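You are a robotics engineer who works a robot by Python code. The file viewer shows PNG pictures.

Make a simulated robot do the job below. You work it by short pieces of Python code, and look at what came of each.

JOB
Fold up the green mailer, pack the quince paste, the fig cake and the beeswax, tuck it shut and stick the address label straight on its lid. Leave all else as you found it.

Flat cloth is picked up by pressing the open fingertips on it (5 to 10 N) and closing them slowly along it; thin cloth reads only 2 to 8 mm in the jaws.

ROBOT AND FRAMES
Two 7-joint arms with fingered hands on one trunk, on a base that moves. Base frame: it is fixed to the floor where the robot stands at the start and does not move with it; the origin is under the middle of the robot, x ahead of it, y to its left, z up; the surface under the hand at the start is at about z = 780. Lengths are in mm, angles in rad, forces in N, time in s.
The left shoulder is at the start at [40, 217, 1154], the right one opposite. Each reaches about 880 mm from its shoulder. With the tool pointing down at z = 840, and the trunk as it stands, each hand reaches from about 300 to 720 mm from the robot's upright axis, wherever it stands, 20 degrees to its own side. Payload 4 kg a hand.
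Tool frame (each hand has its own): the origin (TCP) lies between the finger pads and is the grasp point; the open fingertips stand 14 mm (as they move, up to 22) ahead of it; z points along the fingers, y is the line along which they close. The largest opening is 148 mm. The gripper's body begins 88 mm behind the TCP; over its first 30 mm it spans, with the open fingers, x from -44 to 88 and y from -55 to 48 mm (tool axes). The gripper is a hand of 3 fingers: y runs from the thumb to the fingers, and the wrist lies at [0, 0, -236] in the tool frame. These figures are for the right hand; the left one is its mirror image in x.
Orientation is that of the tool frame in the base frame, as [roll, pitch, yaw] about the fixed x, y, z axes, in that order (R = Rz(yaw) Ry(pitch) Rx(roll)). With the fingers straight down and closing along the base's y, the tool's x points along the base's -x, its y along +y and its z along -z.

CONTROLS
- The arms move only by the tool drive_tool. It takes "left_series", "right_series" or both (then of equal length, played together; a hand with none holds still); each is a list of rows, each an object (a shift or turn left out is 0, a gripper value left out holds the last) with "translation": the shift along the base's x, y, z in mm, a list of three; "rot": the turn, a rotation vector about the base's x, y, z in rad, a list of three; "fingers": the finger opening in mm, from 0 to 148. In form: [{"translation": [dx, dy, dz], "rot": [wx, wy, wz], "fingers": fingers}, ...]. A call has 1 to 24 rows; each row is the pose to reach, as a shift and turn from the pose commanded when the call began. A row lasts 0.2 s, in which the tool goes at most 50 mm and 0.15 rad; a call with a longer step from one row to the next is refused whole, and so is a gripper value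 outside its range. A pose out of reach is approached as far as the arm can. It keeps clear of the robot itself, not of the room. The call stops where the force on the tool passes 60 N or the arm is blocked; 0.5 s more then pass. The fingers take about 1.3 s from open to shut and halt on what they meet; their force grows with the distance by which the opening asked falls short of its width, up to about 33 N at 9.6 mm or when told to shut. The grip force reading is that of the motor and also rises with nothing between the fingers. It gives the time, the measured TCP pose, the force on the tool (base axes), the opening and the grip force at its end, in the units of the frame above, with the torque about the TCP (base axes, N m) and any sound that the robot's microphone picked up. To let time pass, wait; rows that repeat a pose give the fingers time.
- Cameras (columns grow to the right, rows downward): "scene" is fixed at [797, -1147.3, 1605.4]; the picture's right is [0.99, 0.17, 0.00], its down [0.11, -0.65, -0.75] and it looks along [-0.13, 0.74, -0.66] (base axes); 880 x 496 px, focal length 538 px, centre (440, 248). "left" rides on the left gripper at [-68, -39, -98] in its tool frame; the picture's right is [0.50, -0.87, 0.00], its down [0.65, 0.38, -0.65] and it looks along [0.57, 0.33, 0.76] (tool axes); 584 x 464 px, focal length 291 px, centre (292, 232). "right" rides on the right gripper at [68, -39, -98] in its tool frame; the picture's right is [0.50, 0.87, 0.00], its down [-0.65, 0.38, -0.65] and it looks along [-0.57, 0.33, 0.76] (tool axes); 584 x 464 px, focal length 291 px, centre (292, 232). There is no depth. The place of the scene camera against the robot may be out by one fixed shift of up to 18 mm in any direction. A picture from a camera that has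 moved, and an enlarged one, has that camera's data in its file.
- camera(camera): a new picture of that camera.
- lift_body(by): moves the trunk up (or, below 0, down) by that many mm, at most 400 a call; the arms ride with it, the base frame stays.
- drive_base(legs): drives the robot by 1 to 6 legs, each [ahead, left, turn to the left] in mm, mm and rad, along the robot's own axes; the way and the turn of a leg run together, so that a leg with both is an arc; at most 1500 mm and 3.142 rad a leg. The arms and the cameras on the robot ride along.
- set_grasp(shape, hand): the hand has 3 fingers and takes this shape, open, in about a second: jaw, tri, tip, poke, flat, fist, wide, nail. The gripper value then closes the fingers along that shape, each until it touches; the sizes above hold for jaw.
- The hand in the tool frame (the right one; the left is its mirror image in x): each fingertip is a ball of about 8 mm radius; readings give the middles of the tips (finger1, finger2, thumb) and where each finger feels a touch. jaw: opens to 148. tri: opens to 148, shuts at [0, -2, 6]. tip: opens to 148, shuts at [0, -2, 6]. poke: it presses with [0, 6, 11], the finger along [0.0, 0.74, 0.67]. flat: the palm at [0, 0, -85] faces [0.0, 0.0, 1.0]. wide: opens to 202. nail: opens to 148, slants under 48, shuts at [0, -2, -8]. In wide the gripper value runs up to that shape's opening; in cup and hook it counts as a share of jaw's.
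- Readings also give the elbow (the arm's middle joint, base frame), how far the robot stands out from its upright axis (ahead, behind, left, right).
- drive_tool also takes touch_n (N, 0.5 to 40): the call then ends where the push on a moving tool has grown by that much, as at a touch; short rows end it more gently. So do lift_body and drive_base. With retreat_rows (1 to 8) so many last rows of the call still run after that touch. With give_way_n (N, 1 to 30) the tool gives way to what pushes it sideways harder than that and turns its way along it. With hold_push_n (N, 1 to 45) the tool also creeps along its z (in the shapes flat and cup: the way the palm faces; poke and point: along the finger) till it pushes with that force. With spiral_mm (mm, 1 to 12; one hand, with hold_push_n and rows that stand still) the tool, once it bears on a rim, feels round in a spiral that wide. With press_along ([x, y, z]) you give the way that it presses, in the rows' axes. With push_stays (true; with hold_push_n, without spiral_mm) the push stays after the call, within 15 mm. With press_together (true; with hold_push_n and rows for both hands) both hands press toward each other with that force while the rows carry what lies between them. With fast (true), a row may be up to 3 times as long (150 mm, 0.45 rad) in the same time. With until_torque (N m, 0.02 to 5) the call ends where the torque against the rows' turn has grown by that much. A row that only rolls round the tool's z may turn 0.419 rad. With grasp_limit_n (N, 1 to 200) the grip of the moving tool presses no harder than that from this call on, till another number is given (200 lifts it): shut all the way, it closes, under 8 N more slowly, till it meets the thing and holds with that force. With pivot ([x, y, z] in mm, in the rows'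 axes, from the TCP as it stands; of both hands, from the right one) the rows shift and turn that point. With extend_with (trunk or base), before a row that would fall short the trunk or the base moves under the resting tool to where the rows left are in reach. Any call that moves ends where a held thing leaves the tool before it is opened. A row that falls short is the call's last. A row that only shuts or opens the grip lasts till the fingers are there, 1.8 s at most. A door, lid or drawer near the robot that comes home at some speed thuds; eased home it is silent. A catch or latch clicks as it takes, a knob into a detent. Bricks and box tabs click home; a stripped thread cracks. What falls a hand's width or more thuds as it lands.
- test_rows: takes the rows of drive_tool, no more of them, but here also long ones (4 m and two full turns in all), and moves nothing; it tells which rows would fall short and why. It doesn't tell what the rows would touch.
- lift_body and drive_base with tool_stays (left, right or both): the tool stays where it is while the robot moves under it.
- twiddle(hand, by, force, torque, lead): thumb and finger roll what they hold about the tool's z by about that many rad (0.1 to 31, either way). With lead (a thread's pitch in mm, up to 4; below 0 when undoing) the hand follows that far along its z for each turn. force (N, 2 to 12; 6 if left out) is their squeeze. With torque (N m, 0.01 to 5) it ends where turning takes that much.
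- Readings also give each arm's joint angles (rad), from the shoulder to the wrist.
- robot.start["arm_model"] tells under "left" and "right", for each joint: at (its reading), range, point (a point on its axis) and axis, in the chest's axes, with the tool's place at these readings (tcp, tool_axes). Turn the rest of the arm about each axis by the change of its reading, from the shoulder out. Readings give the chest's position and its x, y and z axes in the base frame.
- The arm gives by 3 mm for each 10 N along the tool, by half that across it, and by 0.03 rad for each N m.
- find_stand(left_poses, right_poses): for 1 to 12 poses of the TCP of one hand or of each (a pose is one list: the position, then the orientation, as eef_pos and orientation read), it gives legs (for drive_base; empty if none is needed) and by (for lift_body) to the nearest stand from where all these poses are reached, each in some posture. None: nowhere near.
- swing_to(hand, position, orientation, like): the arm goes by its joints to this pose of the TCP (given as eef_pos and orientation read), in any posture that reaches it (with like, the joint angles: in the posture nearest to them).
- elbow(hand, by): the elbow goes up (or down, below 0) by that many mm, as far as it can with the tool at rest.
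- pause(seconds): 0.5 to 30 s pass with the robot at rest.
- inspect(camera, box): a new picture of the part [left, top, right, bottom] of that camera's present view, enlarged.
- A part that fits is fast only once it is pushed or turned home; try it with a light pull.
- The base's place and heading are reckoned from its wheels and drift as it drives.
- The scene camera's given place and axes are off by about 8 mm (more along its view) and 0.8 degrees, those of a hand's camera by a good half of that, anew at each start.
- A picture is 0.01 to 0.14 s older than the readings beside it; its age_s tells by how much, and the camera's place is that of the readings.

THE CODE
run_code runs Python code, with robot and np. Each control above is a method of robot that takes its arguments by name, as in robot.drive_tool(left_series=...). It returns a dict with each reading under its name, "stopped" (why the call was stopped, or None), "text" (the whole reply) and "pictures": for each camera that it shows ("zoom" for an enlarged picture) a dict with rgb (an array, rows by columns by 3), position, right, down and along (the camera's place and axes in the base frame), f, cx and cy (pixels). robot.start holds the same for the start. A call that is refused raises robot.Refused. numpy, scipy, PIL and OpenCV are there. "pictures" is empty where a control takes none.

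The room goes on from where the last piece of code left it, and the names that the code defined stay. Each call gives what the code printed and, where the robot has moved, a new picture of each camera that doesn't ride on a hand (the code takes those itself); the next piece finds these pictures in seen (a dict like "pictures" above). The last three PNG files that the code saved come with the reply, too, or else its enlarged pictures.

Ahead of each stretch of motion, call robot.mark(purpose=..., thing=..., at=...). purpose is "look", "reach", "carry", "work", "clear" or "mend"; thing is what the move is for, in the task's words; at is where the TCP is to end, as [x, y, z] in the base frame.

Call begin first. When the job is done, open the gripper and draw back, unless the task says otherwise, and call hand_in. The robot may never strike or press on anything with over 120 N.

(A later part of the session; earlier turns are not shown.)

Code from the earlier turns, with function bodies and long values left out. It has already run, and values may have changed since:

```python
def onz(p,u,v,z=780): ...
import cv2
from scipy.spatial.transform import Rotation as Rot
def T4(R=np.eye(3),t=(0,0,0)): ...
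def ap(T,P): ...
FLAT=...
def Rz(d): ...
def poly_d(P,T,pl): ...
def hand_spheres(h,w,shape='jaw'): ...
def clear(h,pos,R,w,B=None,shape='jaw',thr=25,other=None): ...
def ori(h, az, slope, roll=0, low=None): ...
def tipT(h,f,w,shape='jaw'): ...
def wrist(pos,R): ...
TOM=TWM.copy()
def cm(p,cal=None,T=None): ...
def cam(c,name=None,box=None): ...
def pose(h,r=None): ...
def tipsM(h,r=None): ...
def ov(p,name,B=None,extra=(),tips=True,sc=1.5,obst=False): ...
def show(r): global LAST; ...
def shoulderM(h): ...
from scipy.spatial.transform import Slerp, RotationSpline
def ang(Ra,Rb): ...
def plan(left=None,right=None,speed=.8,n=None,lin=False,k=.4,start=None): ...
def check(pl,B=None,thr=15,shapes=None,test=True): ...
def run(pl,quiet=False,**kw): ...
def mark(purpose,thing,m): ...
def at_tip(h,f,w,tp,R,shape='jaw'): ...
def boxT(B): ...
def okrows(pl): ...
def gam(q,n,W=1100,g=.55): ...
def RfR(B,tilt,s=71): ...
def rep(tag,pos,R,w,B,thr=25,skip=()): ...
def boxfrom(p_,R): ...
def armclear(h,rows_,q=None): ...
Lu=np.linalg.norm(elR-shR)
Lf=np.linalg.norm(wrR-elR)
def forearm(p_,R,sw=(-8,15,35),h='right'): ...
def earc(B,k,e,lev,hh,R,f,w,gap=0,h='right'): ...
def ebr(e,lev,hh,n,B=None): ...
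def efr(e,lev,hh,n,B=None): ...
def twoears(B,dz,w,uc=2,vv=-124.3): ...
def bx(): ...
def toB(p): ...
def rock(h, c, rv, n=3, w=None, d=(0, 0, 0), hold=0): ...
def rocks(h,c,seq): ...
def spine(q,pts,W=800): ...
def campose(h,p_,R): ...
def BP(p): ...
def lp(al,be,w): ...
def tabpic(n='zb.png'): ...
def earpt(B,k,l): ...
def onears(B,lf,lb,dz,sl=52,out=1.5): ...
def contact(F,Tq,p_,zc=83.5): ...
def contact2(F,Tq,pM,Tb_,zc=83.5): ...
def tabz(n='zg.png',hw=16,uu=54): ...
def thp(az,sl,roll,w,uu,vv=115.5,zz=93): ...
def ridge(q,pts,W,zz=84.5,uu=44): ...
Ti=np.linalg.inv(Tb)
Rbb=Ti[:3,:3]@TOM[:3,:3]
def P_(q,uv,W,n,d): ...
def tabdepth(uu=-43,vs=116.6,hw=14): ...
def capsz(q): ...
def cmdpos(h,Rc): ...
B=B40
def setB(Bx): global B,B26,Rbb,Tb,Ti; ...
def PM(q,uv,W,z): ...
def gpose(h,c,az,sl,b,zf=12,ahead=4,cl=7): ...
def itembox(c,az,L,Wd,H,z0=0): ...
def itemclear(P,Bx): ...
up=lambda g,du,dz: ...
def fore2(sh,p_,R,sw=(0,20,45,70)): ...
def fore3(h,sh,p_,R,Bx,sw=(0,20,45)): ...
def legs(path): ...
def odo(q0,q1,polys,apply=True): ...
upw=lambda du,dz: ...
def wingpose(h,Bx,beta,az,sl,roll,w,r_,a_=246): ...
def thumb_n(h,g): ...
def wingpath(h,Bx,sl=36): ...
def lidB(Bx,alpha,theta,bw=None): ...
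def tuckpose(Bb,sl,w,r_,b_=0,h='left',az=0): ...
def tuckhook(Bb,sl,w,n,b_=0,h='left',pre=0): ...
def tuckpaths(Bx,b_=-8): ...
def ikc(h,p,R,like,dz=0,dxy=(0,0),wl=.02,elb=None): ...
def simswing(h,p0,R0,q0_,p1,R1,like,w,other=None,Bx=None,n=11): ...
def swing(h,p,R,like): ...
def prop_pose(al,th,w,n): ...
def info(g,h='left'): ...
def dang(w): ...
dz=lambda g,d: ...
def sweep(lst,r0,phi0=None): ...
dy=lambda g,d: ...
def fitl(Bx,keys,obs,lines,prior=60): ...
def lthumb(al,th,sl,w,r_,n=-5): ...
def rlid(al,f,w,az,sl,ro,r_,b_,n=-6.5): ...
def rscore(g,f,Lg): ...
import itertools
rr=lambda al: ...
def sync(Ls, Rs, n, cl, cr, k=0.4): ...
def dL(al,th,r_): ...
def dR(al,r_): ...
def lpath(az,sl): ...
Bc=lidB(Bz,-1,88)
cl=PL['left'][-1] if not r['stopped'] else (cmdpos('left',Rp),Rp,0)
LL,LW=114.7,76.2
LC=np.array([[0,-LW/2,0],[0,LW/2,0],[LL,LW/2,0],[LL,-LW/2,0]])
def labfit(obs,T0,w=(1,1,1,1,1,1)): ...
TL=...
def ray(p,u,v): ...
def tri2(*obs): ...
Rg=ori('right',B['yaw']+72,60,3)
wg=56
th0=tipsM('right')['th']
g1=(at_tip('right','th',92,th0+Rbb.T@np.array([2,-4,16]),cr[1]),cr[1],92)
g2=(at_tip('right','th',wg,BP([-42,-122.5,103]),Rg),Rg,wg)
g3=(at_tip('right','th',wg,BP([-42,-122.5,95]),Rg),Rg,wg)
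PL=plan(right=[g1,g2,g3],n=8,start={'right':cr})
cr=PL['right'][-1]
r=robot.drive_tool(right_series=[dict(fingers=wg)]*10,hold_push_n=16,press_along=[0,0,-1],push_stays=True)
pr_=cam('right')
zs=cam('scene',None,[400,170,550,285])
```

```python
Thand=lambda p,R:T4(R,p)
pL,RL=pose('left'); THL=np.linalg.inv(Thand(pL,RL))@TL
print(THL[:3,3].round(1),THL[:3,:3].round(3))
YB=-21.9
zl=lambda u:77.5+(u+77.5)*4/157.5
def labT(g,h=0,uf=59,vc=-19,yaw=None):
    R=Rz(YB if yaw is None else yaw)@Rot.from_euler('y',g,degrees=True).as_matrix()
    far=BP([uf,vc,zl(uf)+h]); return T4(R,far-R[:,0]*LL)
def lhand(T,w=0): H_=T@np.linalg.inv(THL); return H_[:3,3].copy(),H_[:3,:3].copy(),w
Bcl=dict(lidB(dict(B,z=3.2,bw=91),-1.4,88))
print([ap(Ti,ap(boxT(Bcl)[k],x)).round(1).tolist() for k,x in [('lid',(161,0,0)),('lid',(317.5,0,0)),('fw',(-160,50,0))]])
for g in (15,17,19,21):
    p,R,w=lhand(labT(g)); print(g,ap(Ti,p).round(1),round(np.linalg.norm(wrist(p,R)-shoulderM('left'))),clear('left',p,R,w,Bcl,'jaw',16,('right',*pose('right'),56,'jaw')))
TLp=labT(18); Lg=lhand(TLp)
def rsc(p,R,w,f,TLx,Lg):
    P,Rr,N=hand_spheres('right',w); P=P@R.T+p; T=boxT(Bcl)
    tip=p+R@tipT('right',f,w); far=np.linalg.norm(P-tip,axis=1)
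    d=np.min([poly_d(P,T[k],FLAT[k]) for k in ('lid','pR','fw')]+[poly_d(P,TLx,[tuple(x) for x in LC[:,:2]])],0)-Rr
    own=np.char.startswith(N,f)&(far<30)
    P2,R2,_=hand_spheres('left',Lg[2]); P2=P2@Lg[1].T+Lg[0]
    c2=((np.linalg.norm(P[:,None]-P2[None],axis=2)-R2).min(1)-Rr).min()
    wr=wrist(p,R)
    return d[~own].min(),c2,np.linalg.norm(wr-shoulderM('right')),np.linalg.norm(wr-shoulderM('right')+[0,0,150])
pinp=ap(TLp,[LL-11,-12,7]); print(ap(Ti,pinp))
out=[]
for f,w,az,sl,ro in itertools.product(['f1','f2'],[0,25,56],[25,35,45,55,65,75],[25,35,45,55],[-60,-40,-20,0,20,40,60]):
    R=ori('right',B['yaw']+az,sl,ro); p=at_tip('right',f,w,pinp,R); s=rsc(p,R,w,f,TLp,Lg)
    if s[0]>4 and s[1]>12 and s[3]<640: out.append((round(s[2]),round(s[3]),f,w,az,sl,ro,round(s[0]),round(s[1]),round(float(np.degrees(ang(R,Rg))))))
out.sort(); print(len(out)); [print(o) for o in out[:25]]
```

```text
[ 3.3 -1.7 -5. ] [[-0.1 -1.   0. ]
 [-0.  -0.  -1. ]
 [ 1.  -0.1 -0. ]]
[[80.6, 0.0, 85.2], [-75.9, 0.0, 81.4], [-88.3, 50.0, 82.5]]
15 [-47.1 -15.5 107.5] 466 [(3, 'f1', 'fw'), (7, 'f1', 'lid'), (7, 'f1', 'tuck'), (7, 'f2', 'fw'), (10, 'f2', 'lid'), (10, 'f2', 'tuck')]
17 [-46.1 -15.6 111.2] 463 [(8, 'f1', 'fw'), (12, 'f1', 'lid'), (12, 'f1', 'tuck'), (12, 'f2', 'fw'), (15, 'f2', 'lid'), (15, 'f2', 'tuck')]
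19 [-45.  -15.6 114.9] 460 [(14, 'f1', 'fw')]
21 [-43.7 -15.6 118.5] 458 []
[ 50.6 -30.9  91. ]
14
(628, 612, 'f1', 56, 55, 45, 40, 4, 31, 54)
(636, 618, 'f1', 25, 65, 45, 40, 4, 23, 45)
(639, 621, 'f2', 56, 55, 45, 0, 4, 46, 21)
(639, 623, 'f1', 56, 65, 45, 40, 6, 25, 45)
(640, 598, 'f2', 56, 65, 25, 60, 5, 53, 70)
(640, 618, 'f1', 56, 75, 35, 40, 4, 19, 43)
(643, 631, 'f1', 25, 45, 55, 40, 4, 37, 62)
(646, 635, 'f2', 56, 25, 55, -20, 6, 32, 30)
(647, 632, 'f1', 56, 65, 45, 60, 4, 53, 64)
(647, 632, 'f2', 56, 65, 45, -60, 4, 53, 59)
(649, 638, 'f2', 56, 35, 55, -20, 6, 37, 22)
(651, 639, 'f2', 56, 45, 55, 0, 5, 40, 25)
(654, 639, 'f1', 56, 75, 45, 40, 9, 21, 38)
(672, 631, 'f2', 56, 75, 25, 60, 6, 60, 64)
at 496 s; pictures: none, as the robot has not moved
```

```python
print(Lu,Lf,Lu+Lf)
TLp=labT(17); Lg=lhand(TLp)
pinp=ap(TLp,[LL-14,-20,7]); print(ap(Ti,pinp))
out=[]
for f,w,az,sl,ro in itertools.product(['f2'],[56,80],[35,45,55,65],[35,40,45,50],[-30,-20,-10,0,10,20,30]):
    R=ori('right',B['yaw']+az,sl,ro); p=at_tip('right',f,w,pinp,R); s=rsc(p,R,w,f,TLp,Lg)
    s2=rsc(p-[0,0,5],R,w,f,labT(1.4),Lg)
    if min(s[0],s2[0])>3 and s[1]>15: out.append((round(s[2]),round(s[3]),f,w,az,sl,ro,round(s[0]),round(s2[0]),round(s[1]),round(float(np.degrees(ang(R,Rg))))))
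out.sort(); print(len(out)); [print(o) for o in out[:25]]
```

```text
367.21638413178226 283.3351714582067 650.551555589989
[ 47.5 -38.9  91.8]
90
(584, 552, 'f2', 80, 35, 35, 30, 5, 8, 39, 65)
(591, 564, 'f2', 80, 35, 40, 30, 4, 7, 40, 63)
(599, 568, 'f2', 80, 45, 35, 30, 5, 10, 46, 56)
(605, 579, 'f2', 80, 45, 40, 30, 3, 7, 46, 54)
(612, 591, 'f2', 80, 45, 40, 0, 4, 11, 47, 32)
(614, 594, 'f2', 80, 45, 40, -10, 3, 10, 48, 27)
(615, 598, 'f2', 80, 35, 45, -10, 5, 12, 42, 31)
(618, 602, 'f2', 80, 35, 45, -20, 5, 12, 43, 27)
(620, 590, 'f2', 80, 55, 35, 30, 4, 8, 53, 48)
(620, 605, 'f2', 80, 35, 45, -30, 4, 11, 44, 27)
(622, 596, 'f2', 80, 55, 35, 10, 4, 8, 54, 34)
(624, 606, 'f2', 80, 45, 45, 0, 7, 13, 48, 29)
(624, 609, 'f2', 56, 35, 50, -10, 5, 3, 37, 29)
(626, 609, 'f2', 80, 45, 45, -10, 6, 12, 49, 24)
(626, 613, 'f2', 56, 35, 50, -20, 4, 11, 39, 24)
(627, 612, 'f2', 80, 45, 45, -20, 5, 12, 50, 22)
(628, 611, 'f2', 80, 55, 40, -30, 4, 9, 59, 30)
(628, 613, 'f2', 80, 45, 45, -30, 5, 11, 52, 25)
(628, 615, 'f2', 56, 35, 50, -30, 3, 10, 41, 23)
(629, 616, 'f2', 80, 35, 50, -10, 8, 15, 43, 29)
(630, 607, 'f2', 80, 55, 40, 10, 6, 10, 54, 30)
(630, 610, 'f2', 80, 55, 40, 0, 5, 11, 55, 25)
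(630, 611, 'f2', 80, 55, 40, -20, 4, 9, 57, 25)
(631, 611, 'f2', 80, 55, 40, -10, 5, 10, 56, 23)
(632, 618, 'f2', 56, 45, 50, -10, 6, 9, 44, 20)
at 496 s; pictures: none, as the robot has not moved
```

```python
Th=labT(17,h=12); gh=lhand(Th)
Sl=Slerp([0,1],Rot.from_matrix([cl[1],gh[1]]))
W=[(np.array([-293,374,122.]),Sl(.08).as_matrix(),0),(np.array([-240,290,150.]),Sl(.35).as_matrix(),0),(np.array([-150,160,150.]),Sl(.75).as_matrix(),0),gh]
PL=plan(left=W,start={'left':cl},speed=.55)
check(PL,Bcl,thr=25)
Tl_=boxT(Bcl)
for p,R,w in PL['left']:
    C=ap(T4(R,p)@THL,LC); print(p.round(),'label low z',C[:,2].min().round(),end=' | ')
mark('carry','address label',gh[0])
r=run(PL); cl=PL['left'][-1]; bx()
pL,RL=pose('left'); TLn=T4(RL,pL)@THL; LAB=ap(TLn,LC)
TGT=ap(labT(-1.4),LC)
pl_=cam('left'); ov(pl_,'b.png',None,extra=[LAB],sc=2,tips=False)
zs=cam('scene',None,[400,150,550,265]); ov(zs,'a.png',None,extra=[LAB,TGT],sc=1400/zs['rgb'].shape[1],tips=False)
pr_=cam('right'); ov(pr_,'c.png',None,extra=[LAB],sc=2,tips=False)
```

```text
rows 14
left reach max 456 [((-4, 0), ('f1tip', 'disp')), ((-2, 0), ('f2tip', 'disp')), ((6, 0), ('thtip', 'disp')), ((13, 1), ('f1', 'disp')), ((20, 14), ('f1', 'fw')), ((24, 14), ('f1', 'lid')), ((24, 14), ('f1', 'tuck')), ((24, 14), ('f2', 'fw'))]
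every row is in reach
[-297.  386.   85.] label low z 84.0 | [-296.  381.  106.] label low z 104.0 | [-293.  373.  123.] label low z 120.0 | [-284.  357.  134.] label low z 129.0 | [-268.  332.  144.] label low z 136.0 | [-249.  303.  149.] label low z 139.0 | [-231.  276.  150.] label low z 137.0 | [-212.  248.  150.] label low z 135.0 | [-194.  221.  150.] label low z 132.0 | [-175.  194.  150.] label low z 130.0 | [-157.  169.  150.] label low z 127.0 | [-140.  147.  148.] label low z 124.0 | [-124.  128.  141.] label low z 114.0 | [-111.  112.  131.] label low z 103.0 | [-99.  99. 123.] label low z 93.0 | t 499.0 stopped: None
  left [-99.8  98.1 123.8] F [-0.4  0.9 -0.4] w 0.0 g 12.2 q [1.32, 0.64, -1.99, 1.82, -0.08, -1.05, -0.86] elb [-350.  448.  335.]
  right [-155.4  -26.7   74.3] F [-0.7 -0.5 14.9] w 56.0 g 0.1 q [1.49, 0.41, -1.93, 1.44, -1.8, 0.7, -0.12] elb [-426. -301.  386.]
   ['left_touch: [-, -, [0.3, -2.4, 6.1]]', 'right_still pressing with: 16', 'right_touch: [-, -, [0.5, -34.7, 10.7]]', "left joints allow a turn about the tool's z of: [2.618, -5.061]"]
left tcp [-46.6, -16.2, 123.8] {'f1': [-42.3, -11.7, 118.4], 'f2': [-43.6, -22.3, 117.9], 'th': [-38.8, -17.1, 130.1]}
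right tcp [-52.8, -152.7, 74.3] {'f1': [-28.0, -174.5, 59.6], 'f2': [-85.9, -152.9, 60.1], 'th': [-41.0, -121.6, 87.8]}
at 499 s; pictures: scene, b.png, a.png, c.png
```

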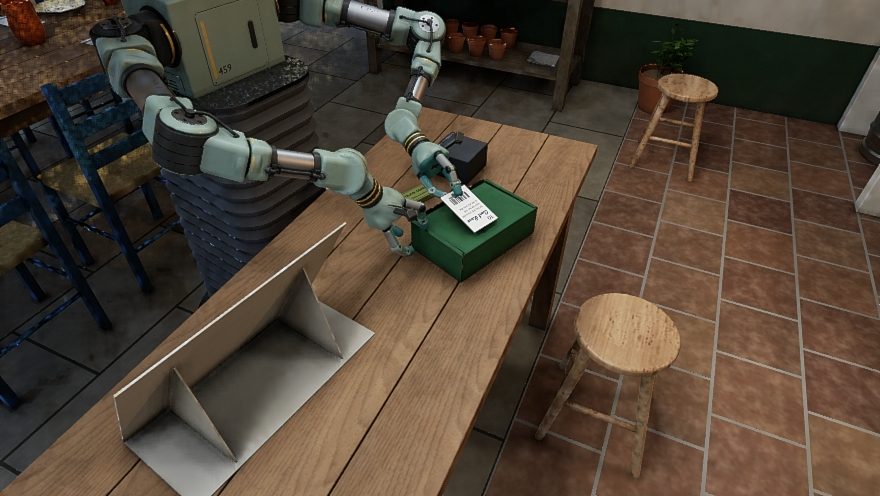

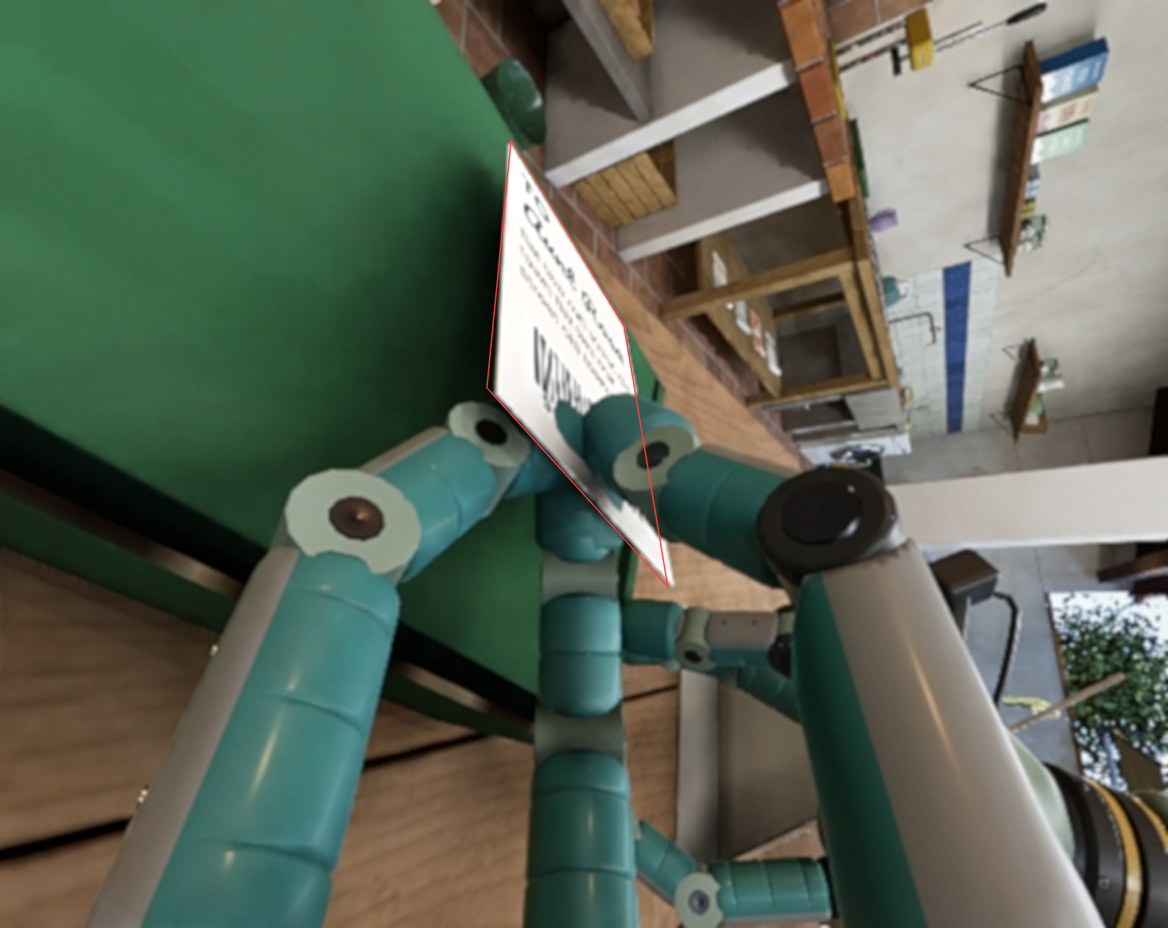

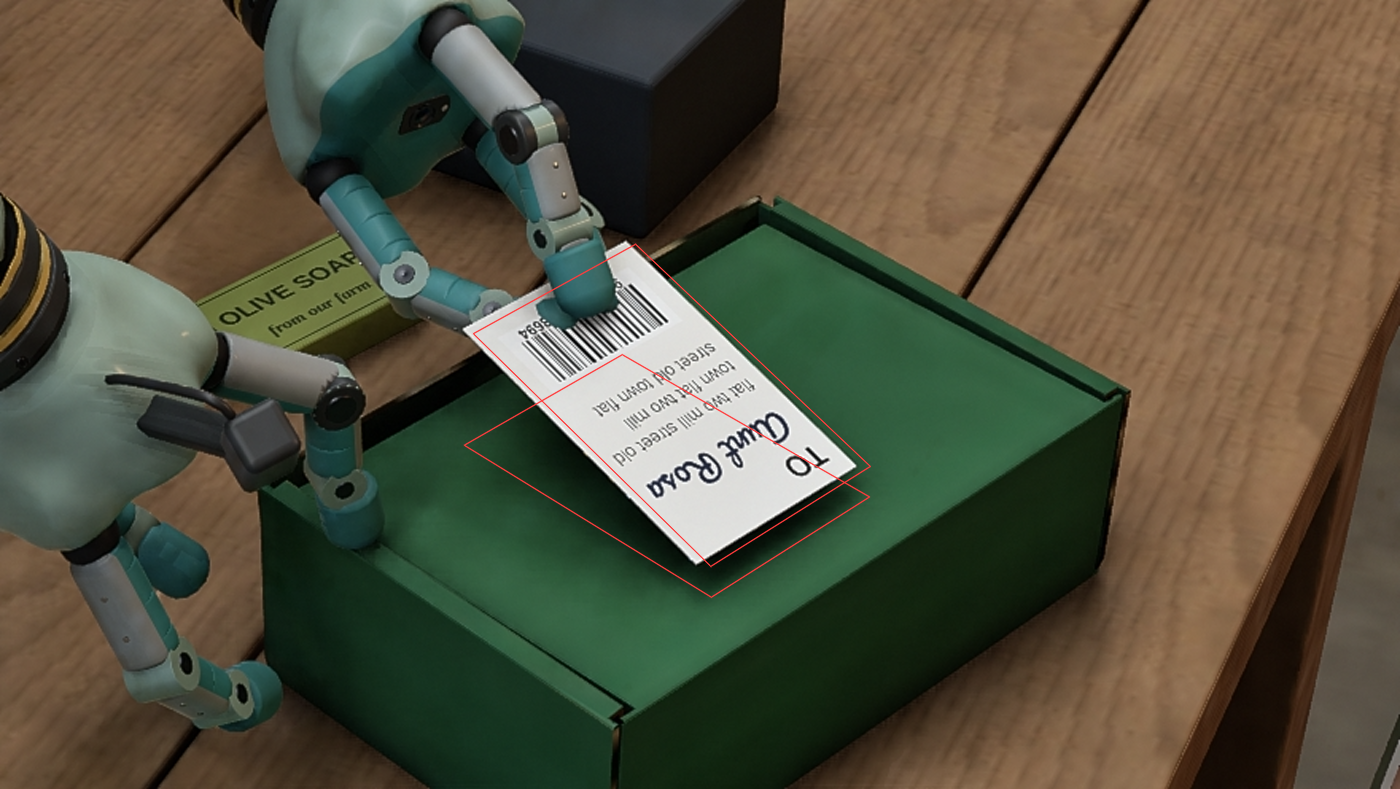

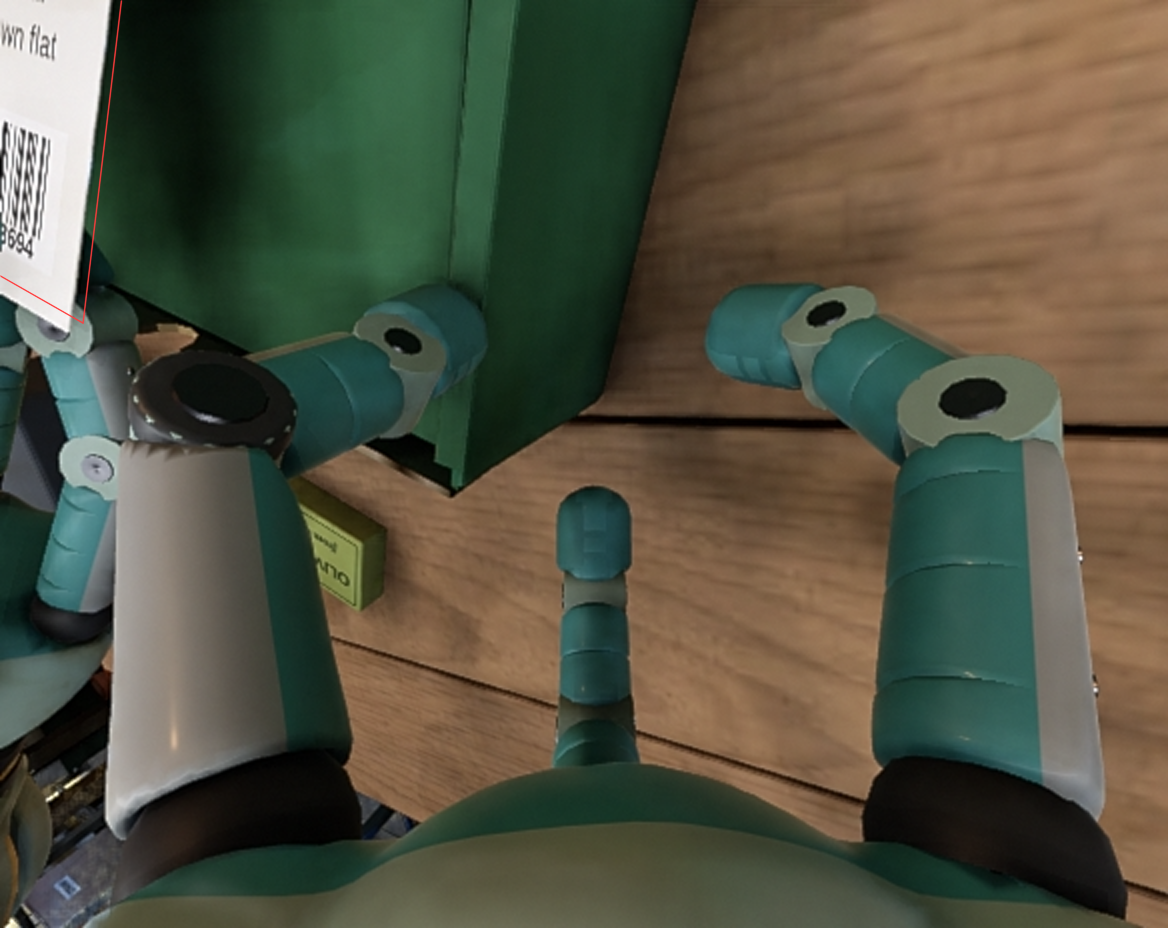

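```python
obs=[(zs,1400,0,(463,329)),(zs,1400,1,(627,241)),(zs,1400,2,(856,466)),(zs,1400,3,(697,564)),(pr_,1168,0,(68,331)),(pl_,1168,2,(512,141)),(pl_,1168,1,(494,392)),(pl_,1168,0,(674,586))]
TLa=labfit(obs,TLn); TLs=labfit(obs[:4],TLn,w=(1,1,30,10,10,1))
for T in (TLn,TLa,TLs): print(ap(Ti,ap(T,LC)).round(1).tolist())
# box edges in the same picture
def edge(p,a,b,W,z0,z1,n=25,half=5,sign=1):
    s=W/p['rgb'].shape[1]; g=cv2.GaussianBlur(p['rgb'][...,1].astype(np.float32),(0,0),.8); a=np.array(a)/s; b=np.array(b)/s; t=(b-a)/np.linalg.norm(b-a); nn=np.array([-t[1],t[0]]); pts=[]
    from scipy.ndimage import map_coordinates
    for k in np.linspace(.08,.92,n):
        c=a+(b-a)*k; ss=np.arange(-half,half+.01,.25); v=map_coordinates(g,[c[1]+ss*nn[1]-.5,c[0]+ss*nn[0]-.5],order=1); d=np.abs(np.gradient(v)); i=np.argmax(d); m=slice(max(i-4,0),i+5)
        s0=(ss[m]*d[m]).sum()/d[m].sum(); pts.append(onz(cm(p),*(c+s0*nn),z0+(z1-z0)*k))
    P=np.array(pts)[:,:2]; c=P.mean(0); u_,s_,vt=np.linalg.svd(P-c); d=vt[0]*np.sign(vt[0]@(P[-1]-P[0]))
    return round(float(np.degrees(np.arctan2(d[1],d[0]))),2),ap(Ti,np.r_[c,z0]).round(1).tolist(),round(float(s_[1]/np.sqrt(n)),2)
print('hinge',edge(zs,(622,722),(1118,402),1400,81.5,81.5))
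print('left ridge outer',edge(zs,(780,198),(1116,389),1400,84,84))
print('label far',edge(zs,(697,564),(856,466),1400,93,93))
print('label near->far right',edge(zs,(463,329),(697,564),1400,126.5,93))
```

```text
label at [-106.7   96.8  129. ] rpy [ -0.7  17.6 -22.3] res mm [ 1.4 -0.7  1.1 -0.4  2.   0.   1.6 -0.1  1.2  0.5  0.1  2.2  0.3  0.6
  0.9  2. ]
label at [-108.5   97.6  127.4] rpy [ -0.3  17.3 -22.5] res mm [-0.1 -0.2 -0.2 -0.   0.5  0.1 -0.1  0.1]
[[-51.6, -56.9, 127.0], [-50.9, 19.3, 127.0], [59.0, 18.3, 93.9], [58.3, -57.9, 93.9]]
[[-53.0, -58.1, 129.4], [-52.2, 18.1, 128.6], [57.2, 16.5, 93.9], [56.3, -59.7, 94.7]]
[[-55.2, -58.0, 127.6], [-54.0, 18.2, 127.1], [55.5, 16.2, 93.0], [54.3, -60.0, 93.4]]
hinge (68.33, [82.4, -5.5, 81.5], 0.08)
left ridge outer (-21.74, [2.9, 125.7, 84.0], 0.08)
label far (67.52, [54.8, -22.4, 93.0], 0.06)
label near->far right (-22.73, [0.0, -59.0, 126.5], 0.11)
at 499 s; pictures: none, as the robot has not moved
```

```python
Tcur=TLs.copy(); Tcur[2,3]+=.3
Tgt=labT(17.3,h=.8,uf=59.5,vc=-19,yaw=-21.7)
D=Tgt@np.linalg.inv(T4(Rz(-22.5)@Rot.from_euler('y',17.3,degrees=True).as_matrix(),Tcur[:3,3]))
Hn=D@T4(cl[1],cl[0]); gl=(Hn[:3,3],Hn[:3,:3],0); print(Rbb@(gl[0]-cl[0]),np.degrees(ang(gl[1],cl[1])))
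pc=cmdpos('right',Rg); cr=(pc,Rg,wg)
Rq=ori('right',B['yaw']+45,43,-5); wq=80
pinp=ap(Tgt,[LL-14,-18,7]); print(ap(Ti,pinp))
Sr=Slerp([0,1],Rot.from_matrix([Rg,Rq]))
Wr=[(pc+[0,0,20],Rg,wg),(at_tip('right','f2',62,BP([-70,-152,104]),Sr(.2).as_matrix()),Sr(.2).as_matrix(),62),(at_tip('right','f2',76,BP([5,-88,118]),Sr(.75).as_matrix()),Sr(.75).as_matrix(),76),(at_tip('right','f2',wq,pinp+[0,0,20],Rq),Rq,wq),(at_tip('right','f2',wq,pinp+[0,0,7],Rq),Rq,wq)]
PL=plan(left=[gl],right=Wr,n=14,start={'left':cl,'right':cr})
check(PL,Bcl,thr=20)
print([round(rsc(p,R,w,'zz',Tgt,gl)[0]) for p,R,w in PL['right']], forearm(*PL['right'][-1][:2]))
print(okrows(plan(right=Wr+[(Wr[-1][0]-[0,0,18],Rq,wq)],start={'right':cr})))
```

```text
[  4.5   1.5 -11.8] 0.8000000000000023
[ 48.1 -37.   92.6]
rows 14
left reach max 463 [((10, 13), ('f1', 'fw')), ((11, 14), ('f1', 'lid')), ((11, 14), ('f1', 'tuck')), ((12, 13), ('f2', 'fw')), ((15, 13), ('f2', 'lid')), ((15, 14), ('f2', 'tuck'))]
right reach max 617 [((-10, 0), ('th', 'pR')), ((-10, 0), ('th', 'sR')), ((-9, 0), ('thtip', 'eFR')), ((-7, 1), ('thtip', 'pR')), ((-7, 1), ('thtip', 'sR')), ((-5, 0), ('thtip', 'iR')), ((-1, 0), ('th', 'lid')), ((-1, 0), ('thtip', 'wR')), ((1, 1), ('thtip', 'lid')), ((6, 14), ('f2tip', 'lid'))]
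every row is in reach
Traceback (most recent call last):
  File "code342", line 12, in <module>
    print([round(rsc(p,R,w,'zz',Tgt,gl)[0]) for p,R,w in PL['right']], forearm(*PL['right'][-1][:2]))
                 ~~~^^^^^^^^^^^^^^^^^^^
  File "code338", line 17, in rsc
    tip=p+R@tipT('right',f,w); far=np.linalg.norm(P-tip,axis=1)
            ~~~~^^^^^^^^^^^^^
  File "code16", line 98, in tipT
    def tipT(h,f,w,shape='jaw'): c=fchain(w,shape)[3]; return fdir(h,f)*c[0]+[0,0,c[1]]
                                                              ~~~~^^^^^
  File "code16", line 45, in fdir
    a=np.radians(AZ[f]); return np.array([np.cos(a)*(1 if h=='right' else -1),np.sin(a),0])
                 ~~^^^
KeyError: 'zz'
at 499 s; pictures: scene
```

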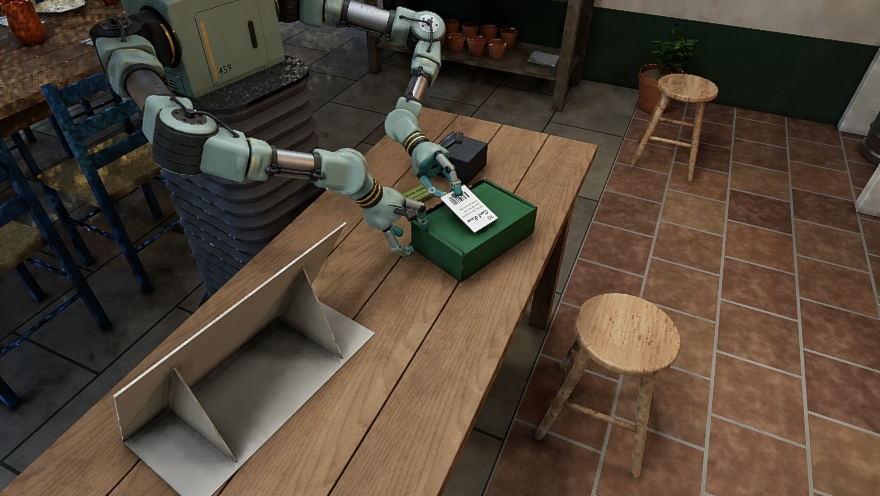

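```python
glm=(gl[0]+[0,0,6],gl[1],0)
PL=plan(left=[glm,gl],right=Wr,n=14,start={'left':cl,'right':cr})
def dlab(p,R,w,TLx,h='right'):
    P,Rr,N=hand_spheres(h,w); P=P@R.T+p; d=poly_d(P,TLx,[tuple(x) for x in LC[:,:2]])-Rr; i=np.argmin(d); return round(float(d[i])),str(N[i])
THc=np.linalg.inv(T4(cl[1],cl[0]))@Tcur
dd=[dlab(*a,T4(b[1],b[0])@THc) for a,b in zip(PL['right'],PL['left'])]; print(dd, forearm(*PL['right'][-1][:2]))
print([clear('right',*a,Bcl,'jaw',8) for a in PL['right'][2:]])
ok=okrows(PL); print(ok)
if ok[0] and min(d for d,_ in dd)>2:
    mark('carry','address label',gl[0])
    r=run(PL); cl=PL['left'][-1]; cr=PL['right'][-1]; bx()
    pL,RL=pose('left'); LAB=ap(Tgt,LC); TGT=ap(labT(-1.4,uf=59.5,yaw=-21.7),LC)
    pl_=cam('left'); ov(pl_,'b.png',None,extra=[LAB],sc=2,tips=False)
    zs=cam('scene',None,[400,150,550,265]); ov(zs,'a.png',None,extra=[LAB,TGT],sc=1400/zs['rgb'].shape[1],tips=False)
    pr_=cam('right'); ov(pr_,'c.png',None,extra=[LAB],sc=2,tips=False)
```

```text
[(59, 'th'), (57, 'th'), (56, 'th'), (55, 'thtip'), (56, 'thtip'), (56, 'thtip'), (55, 'thtip'), (53, 'f2tip'), (38, 'f2tip'), (24, 'f2tip'), (13, 'f2tip'), (11, 'f2tip'), (13, 'f2tip'), (13, 'f2tip'), (2, 'f2tip')] 117
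[[(6, 'thtip', 'pR'), (7, 'thtip', 'iR'), (7, 'thtip', 'sR')], [], [], [], [], [], [], [], [], [], [], [], [(6, 'f2tip', 'lid')]]
(True, 'every row is in reach')
at 499 s; pictures: scene
```

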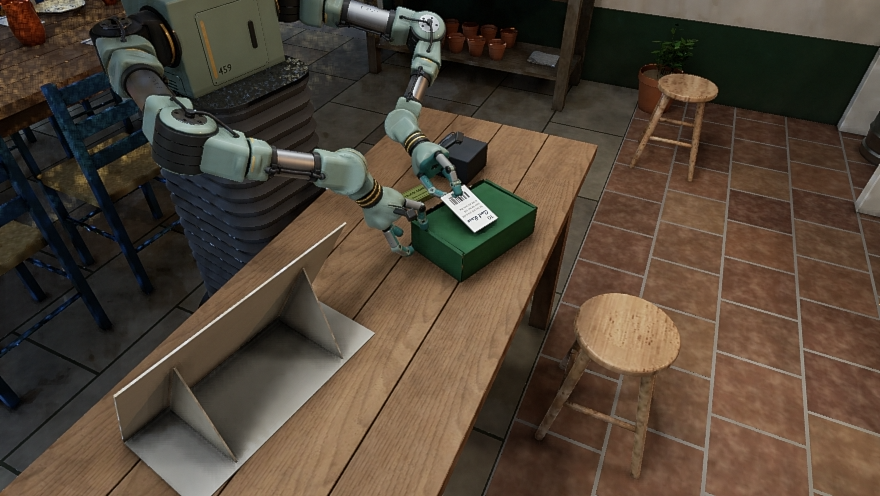

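```python
Wr[-1]=(Wr[-1][0]+[0,0,2],Rq,wq)
PL=plan(left=[glm,gl],right=Wr,n=14,start={'left':cl,'right':cr})
mark('carry','address label',gl[0])
r=run(PL); cl=PL['left'][-1]; cr=PL['right'][-1]; bx()
pL,RL=pose('left'); LAB=ap(Tgt,LC); TGT=ap(labT(-1.4,uf=59.5,yaw=-21.7),LC)
pl_=cam('left'); ov(pl_,'b.png',None,extra=[LAB],sc=2,tips=False)
zs=cam('scene',None,[400,150,550,265]); ov(zs,'a.png',None,extra=[LAB,TGT],sc=1400/zs['rgb'].shape[1],tips=False)
pr_=cam('right'); ov(pr_,'c.png',None,extra=[LAB],sc=2,tips=False)
```

```text
t 503.0 stopped: None
  left [-94.7 100.3 111. ] F [-0.5 -1.1  0.1] w 0.0 g 12.0 q [1.29, 0.63, -1.98, 1.78, -0.11, -1.04, -0.85] elb [-349.  446.  327.]
  right [  9.5  14.4 125.3] F [ 0.  -0.5  0.7] w 79.3 g 0.0 q [1.43, 0.09, -1.81, 0.88, -2.02, 0.58, 0.24] elb [-388. -192.  366.]
   ['left_touch: [-, -, [-0.4, -1.8, 6.4]]', "left joints allow a turn about the tool's z of: [2.618, -4.887]", "right joints allow a turn about the tool's z of: [3.316, -3.316]"]
left tcp [-42.7, -12.4, 111.0] {'f1': [-38.4, -7.8, 105.5], 'f2': [-39.6, -18.4, 105.1], 'th': [-34.8, -13.1, 117.2]}
right tcp [85.7, -54.2, 125.3] {'f1': [109.5, -91.9, 105.5], 'f2': [48.6, -36.4, 100.9], 'th': [109.2, -25.3, 156.1]}
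at 503 s; pictures: scene, b.png, a.png, c.png
```

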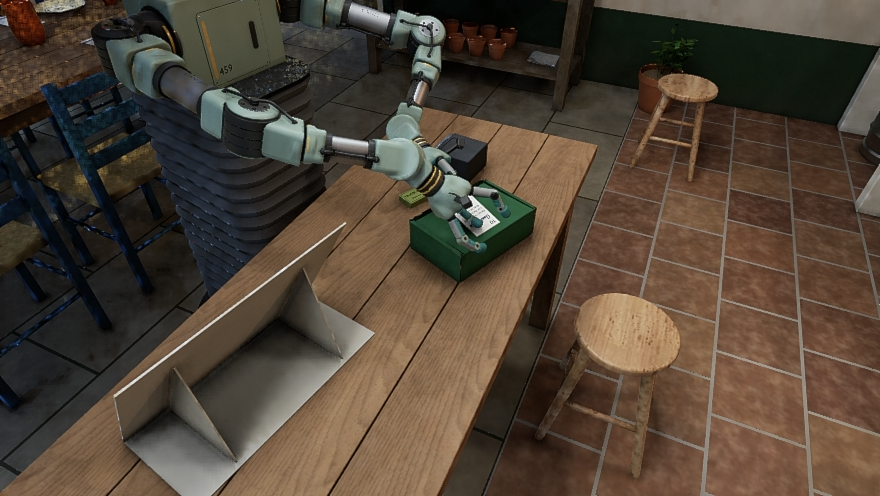

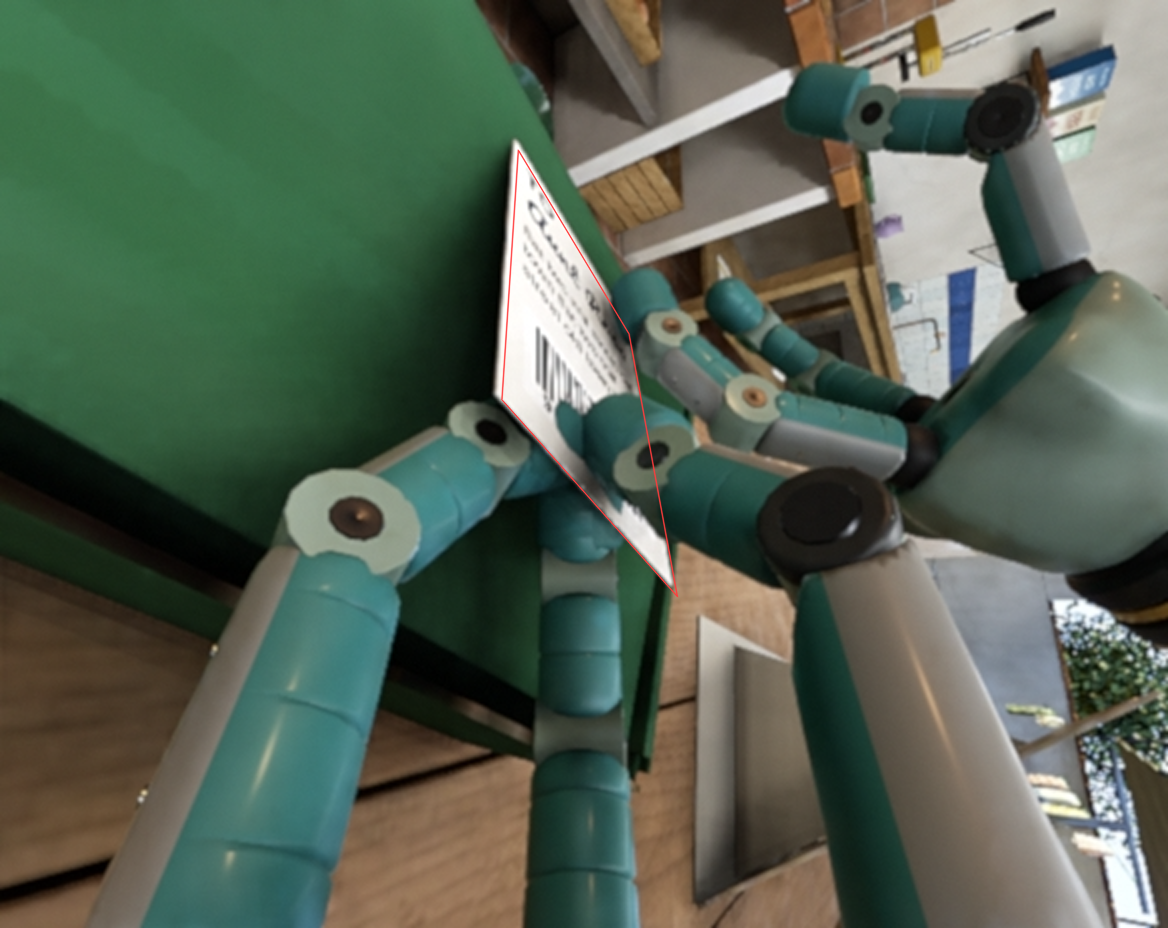

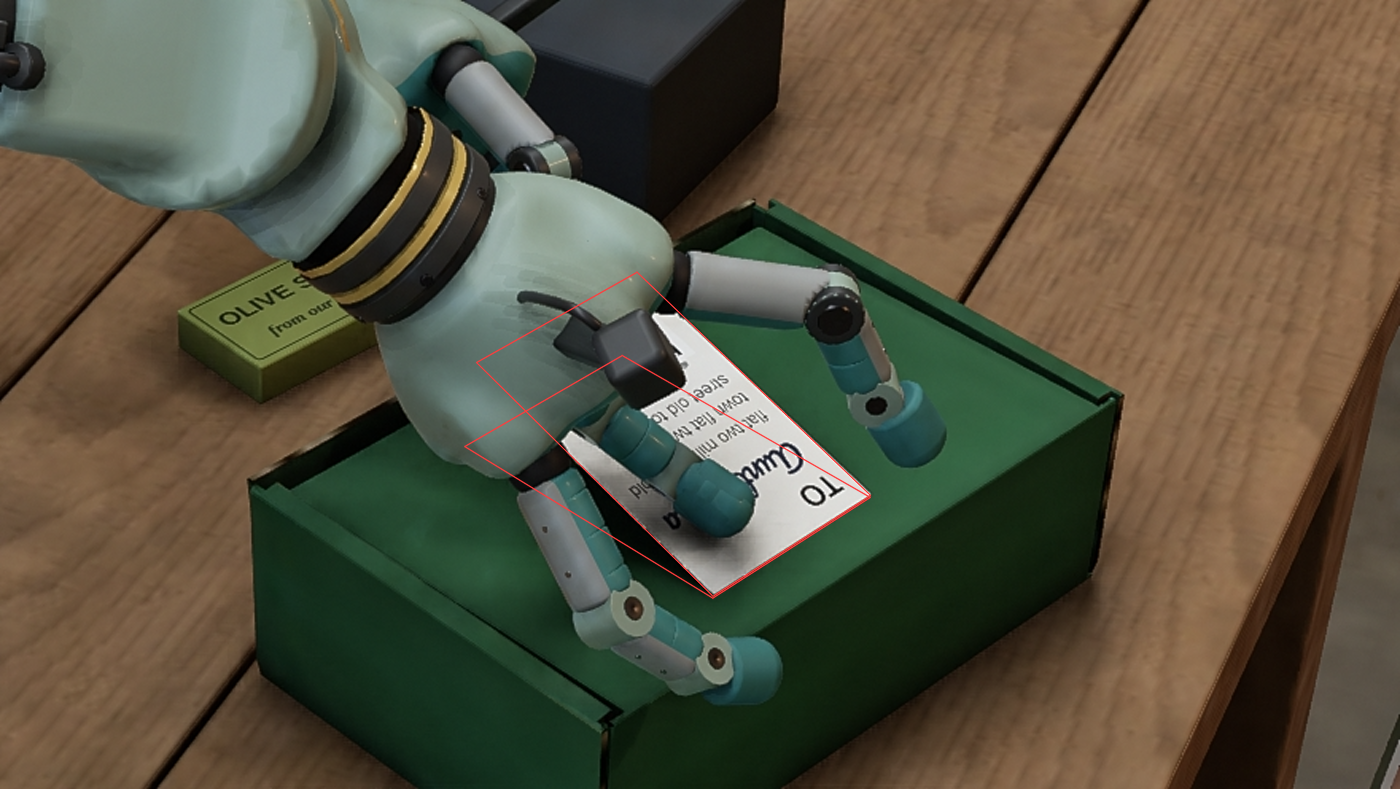

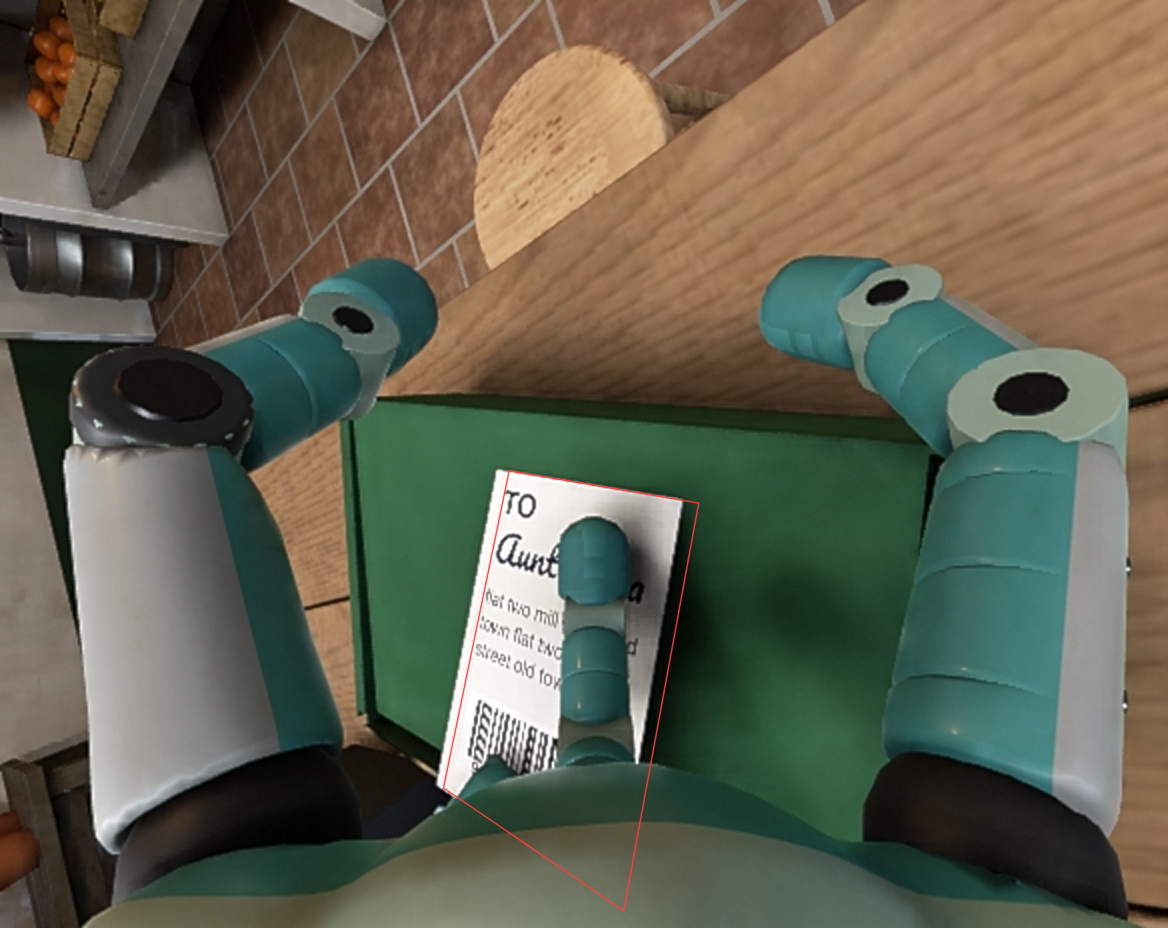

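```python
print('hinge',edge(zs,(800,602),(1110,406),1400,81.5,81.5))
print('left ridge outer',edge(zs,(870,255),(1108,392),1400,84,84))
print('right ridge outer',edge(zs,(270,497),(560,690),1400,84,84))
print('label far',edge(zs,(714,596),(871,495),1400,82,82))
print('R cam: label far',edge(pr_,(498,469),(682,499),1168,82,82,half=3),'hinge',edge(pr_,(400,400),(900,442),1168,81.5,81.5,half=3))
gam(pr_,'a.png',1168,.6)
```

```text
hinge (68.06, [82.0, 36.7, 81.5], 0.08)
left ridge outer (-22.02, [24.9, 122.4, 84.0], 0.06)
right ridge outer (-21.36, [-4.3, -130.3, 84.0], 0.12)
label far (68.22, [59.8, -19.4, 82.0], 0.06)
R cam: label far (-111.2, [59.3, -17.0, 82.0], 0.07) hinge (-111.32, [81.2, -33.1, 81.5], 0.1)
at 503 s; pictures: a.png
```

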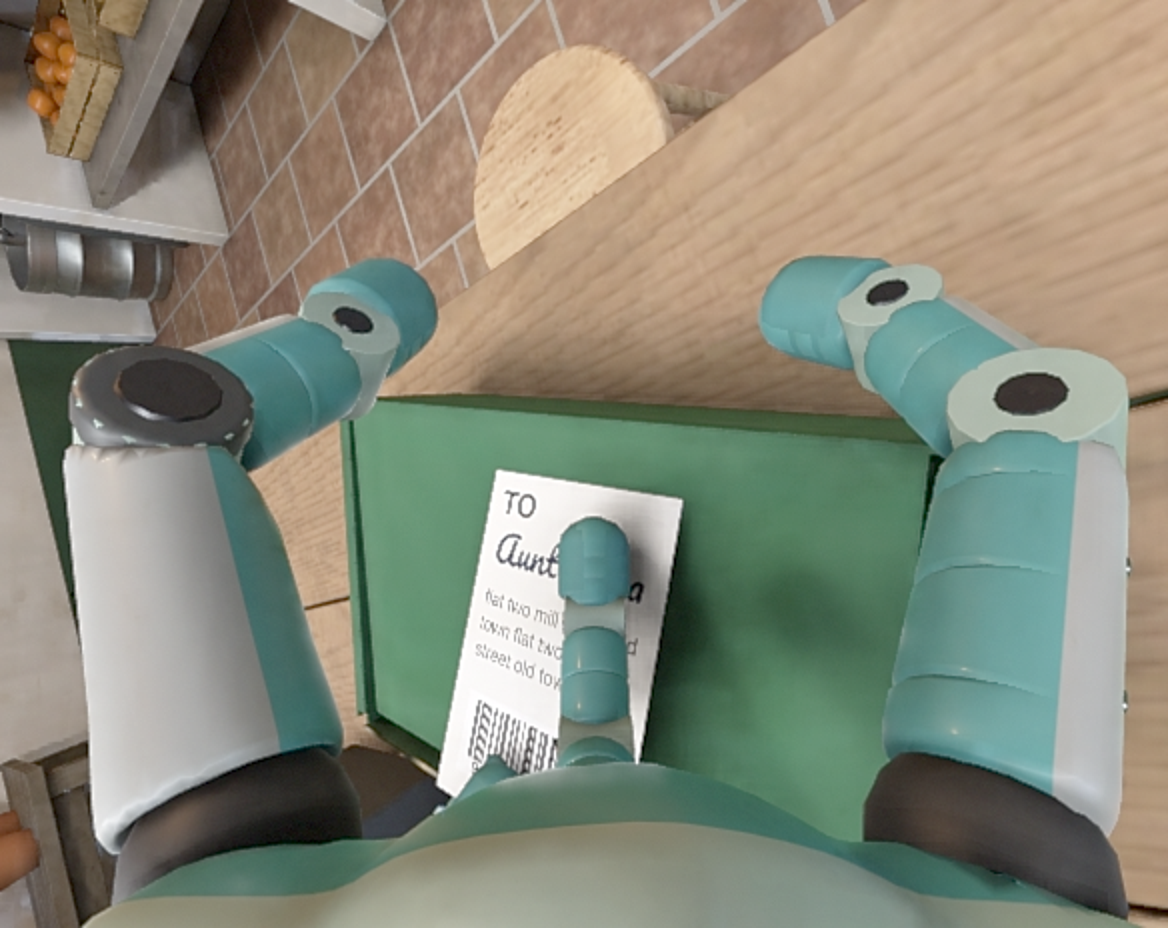

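```python
mark('work','address label',cr[0]+[0,0,-9])
A_=TOM[:3,:3].T
rws=[dict(translation=(A_@np.array([0,0,-d])).tolist(),fingers=wq) for d in (2,4,5,5,5,5)]
r=robot.drive_tool(right_series=rws,hold_push_n=3.5,press_along=[0,0,-1],push_stays=True); show(r); bx()
pl_=cam('left'); ov(pl_,'b.png',None,extra=[LAB],sc=2,tips=False)
zs=cam('scene',None,[400,150,550,265]); ov(zs,'a.png',None,extra=[LAB,TGT],sc=1400/zs['rgb'].shape[1],tips=False)
```

```text
t 504.8 stopped: None
  left [-94.8 100.3 110.9] F [ 0.3 -0.1 -0.9] w 0.0 g 11.8 q [1.29, 0.63, -1.98, 1.78, -0.11, -1.04, -0.85] elb [-349.  446.  327.]
  right [ 10.4  14.8 116.4] F [0.5 0.5 3.7] w 78.6 g 0.0 q [1.41, 0.09, -1.8, 0.86, -2.01, 0.56, 0.22] elb [-388. -187.  359.]
   ['left_mean force: [-0.01, 0.08, -0.58]', 'left_touch: [-, -, [0.3, -2.0, 6.2]]', 'right_mean force: [0.08, -0.62, 3.18]', 'right_still pressing with: 3.5', 'right_touch: [-, [-43.9, 30.2, 8.8], -]', "right joints allow a turn about the tool's z of: [3.491, -3.316]"]
left tcp [-42.8, -12.3, 110.9] {'f1': [-38.5, -7.8, 105.4], 'f2': [-39.8, -18.4, 105.0], 'th': [-34.9, -13.1, 117.1]}
right tcp [86.4, -53.5, 116.4] {'f1': [110.2, -91.1, 96.6], 'f2': [49.8, -36.3, 94.2], 'th': [109.7, -24.7, 147.3]}
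at 505 s; pictures: scene, b.png, a.png
```

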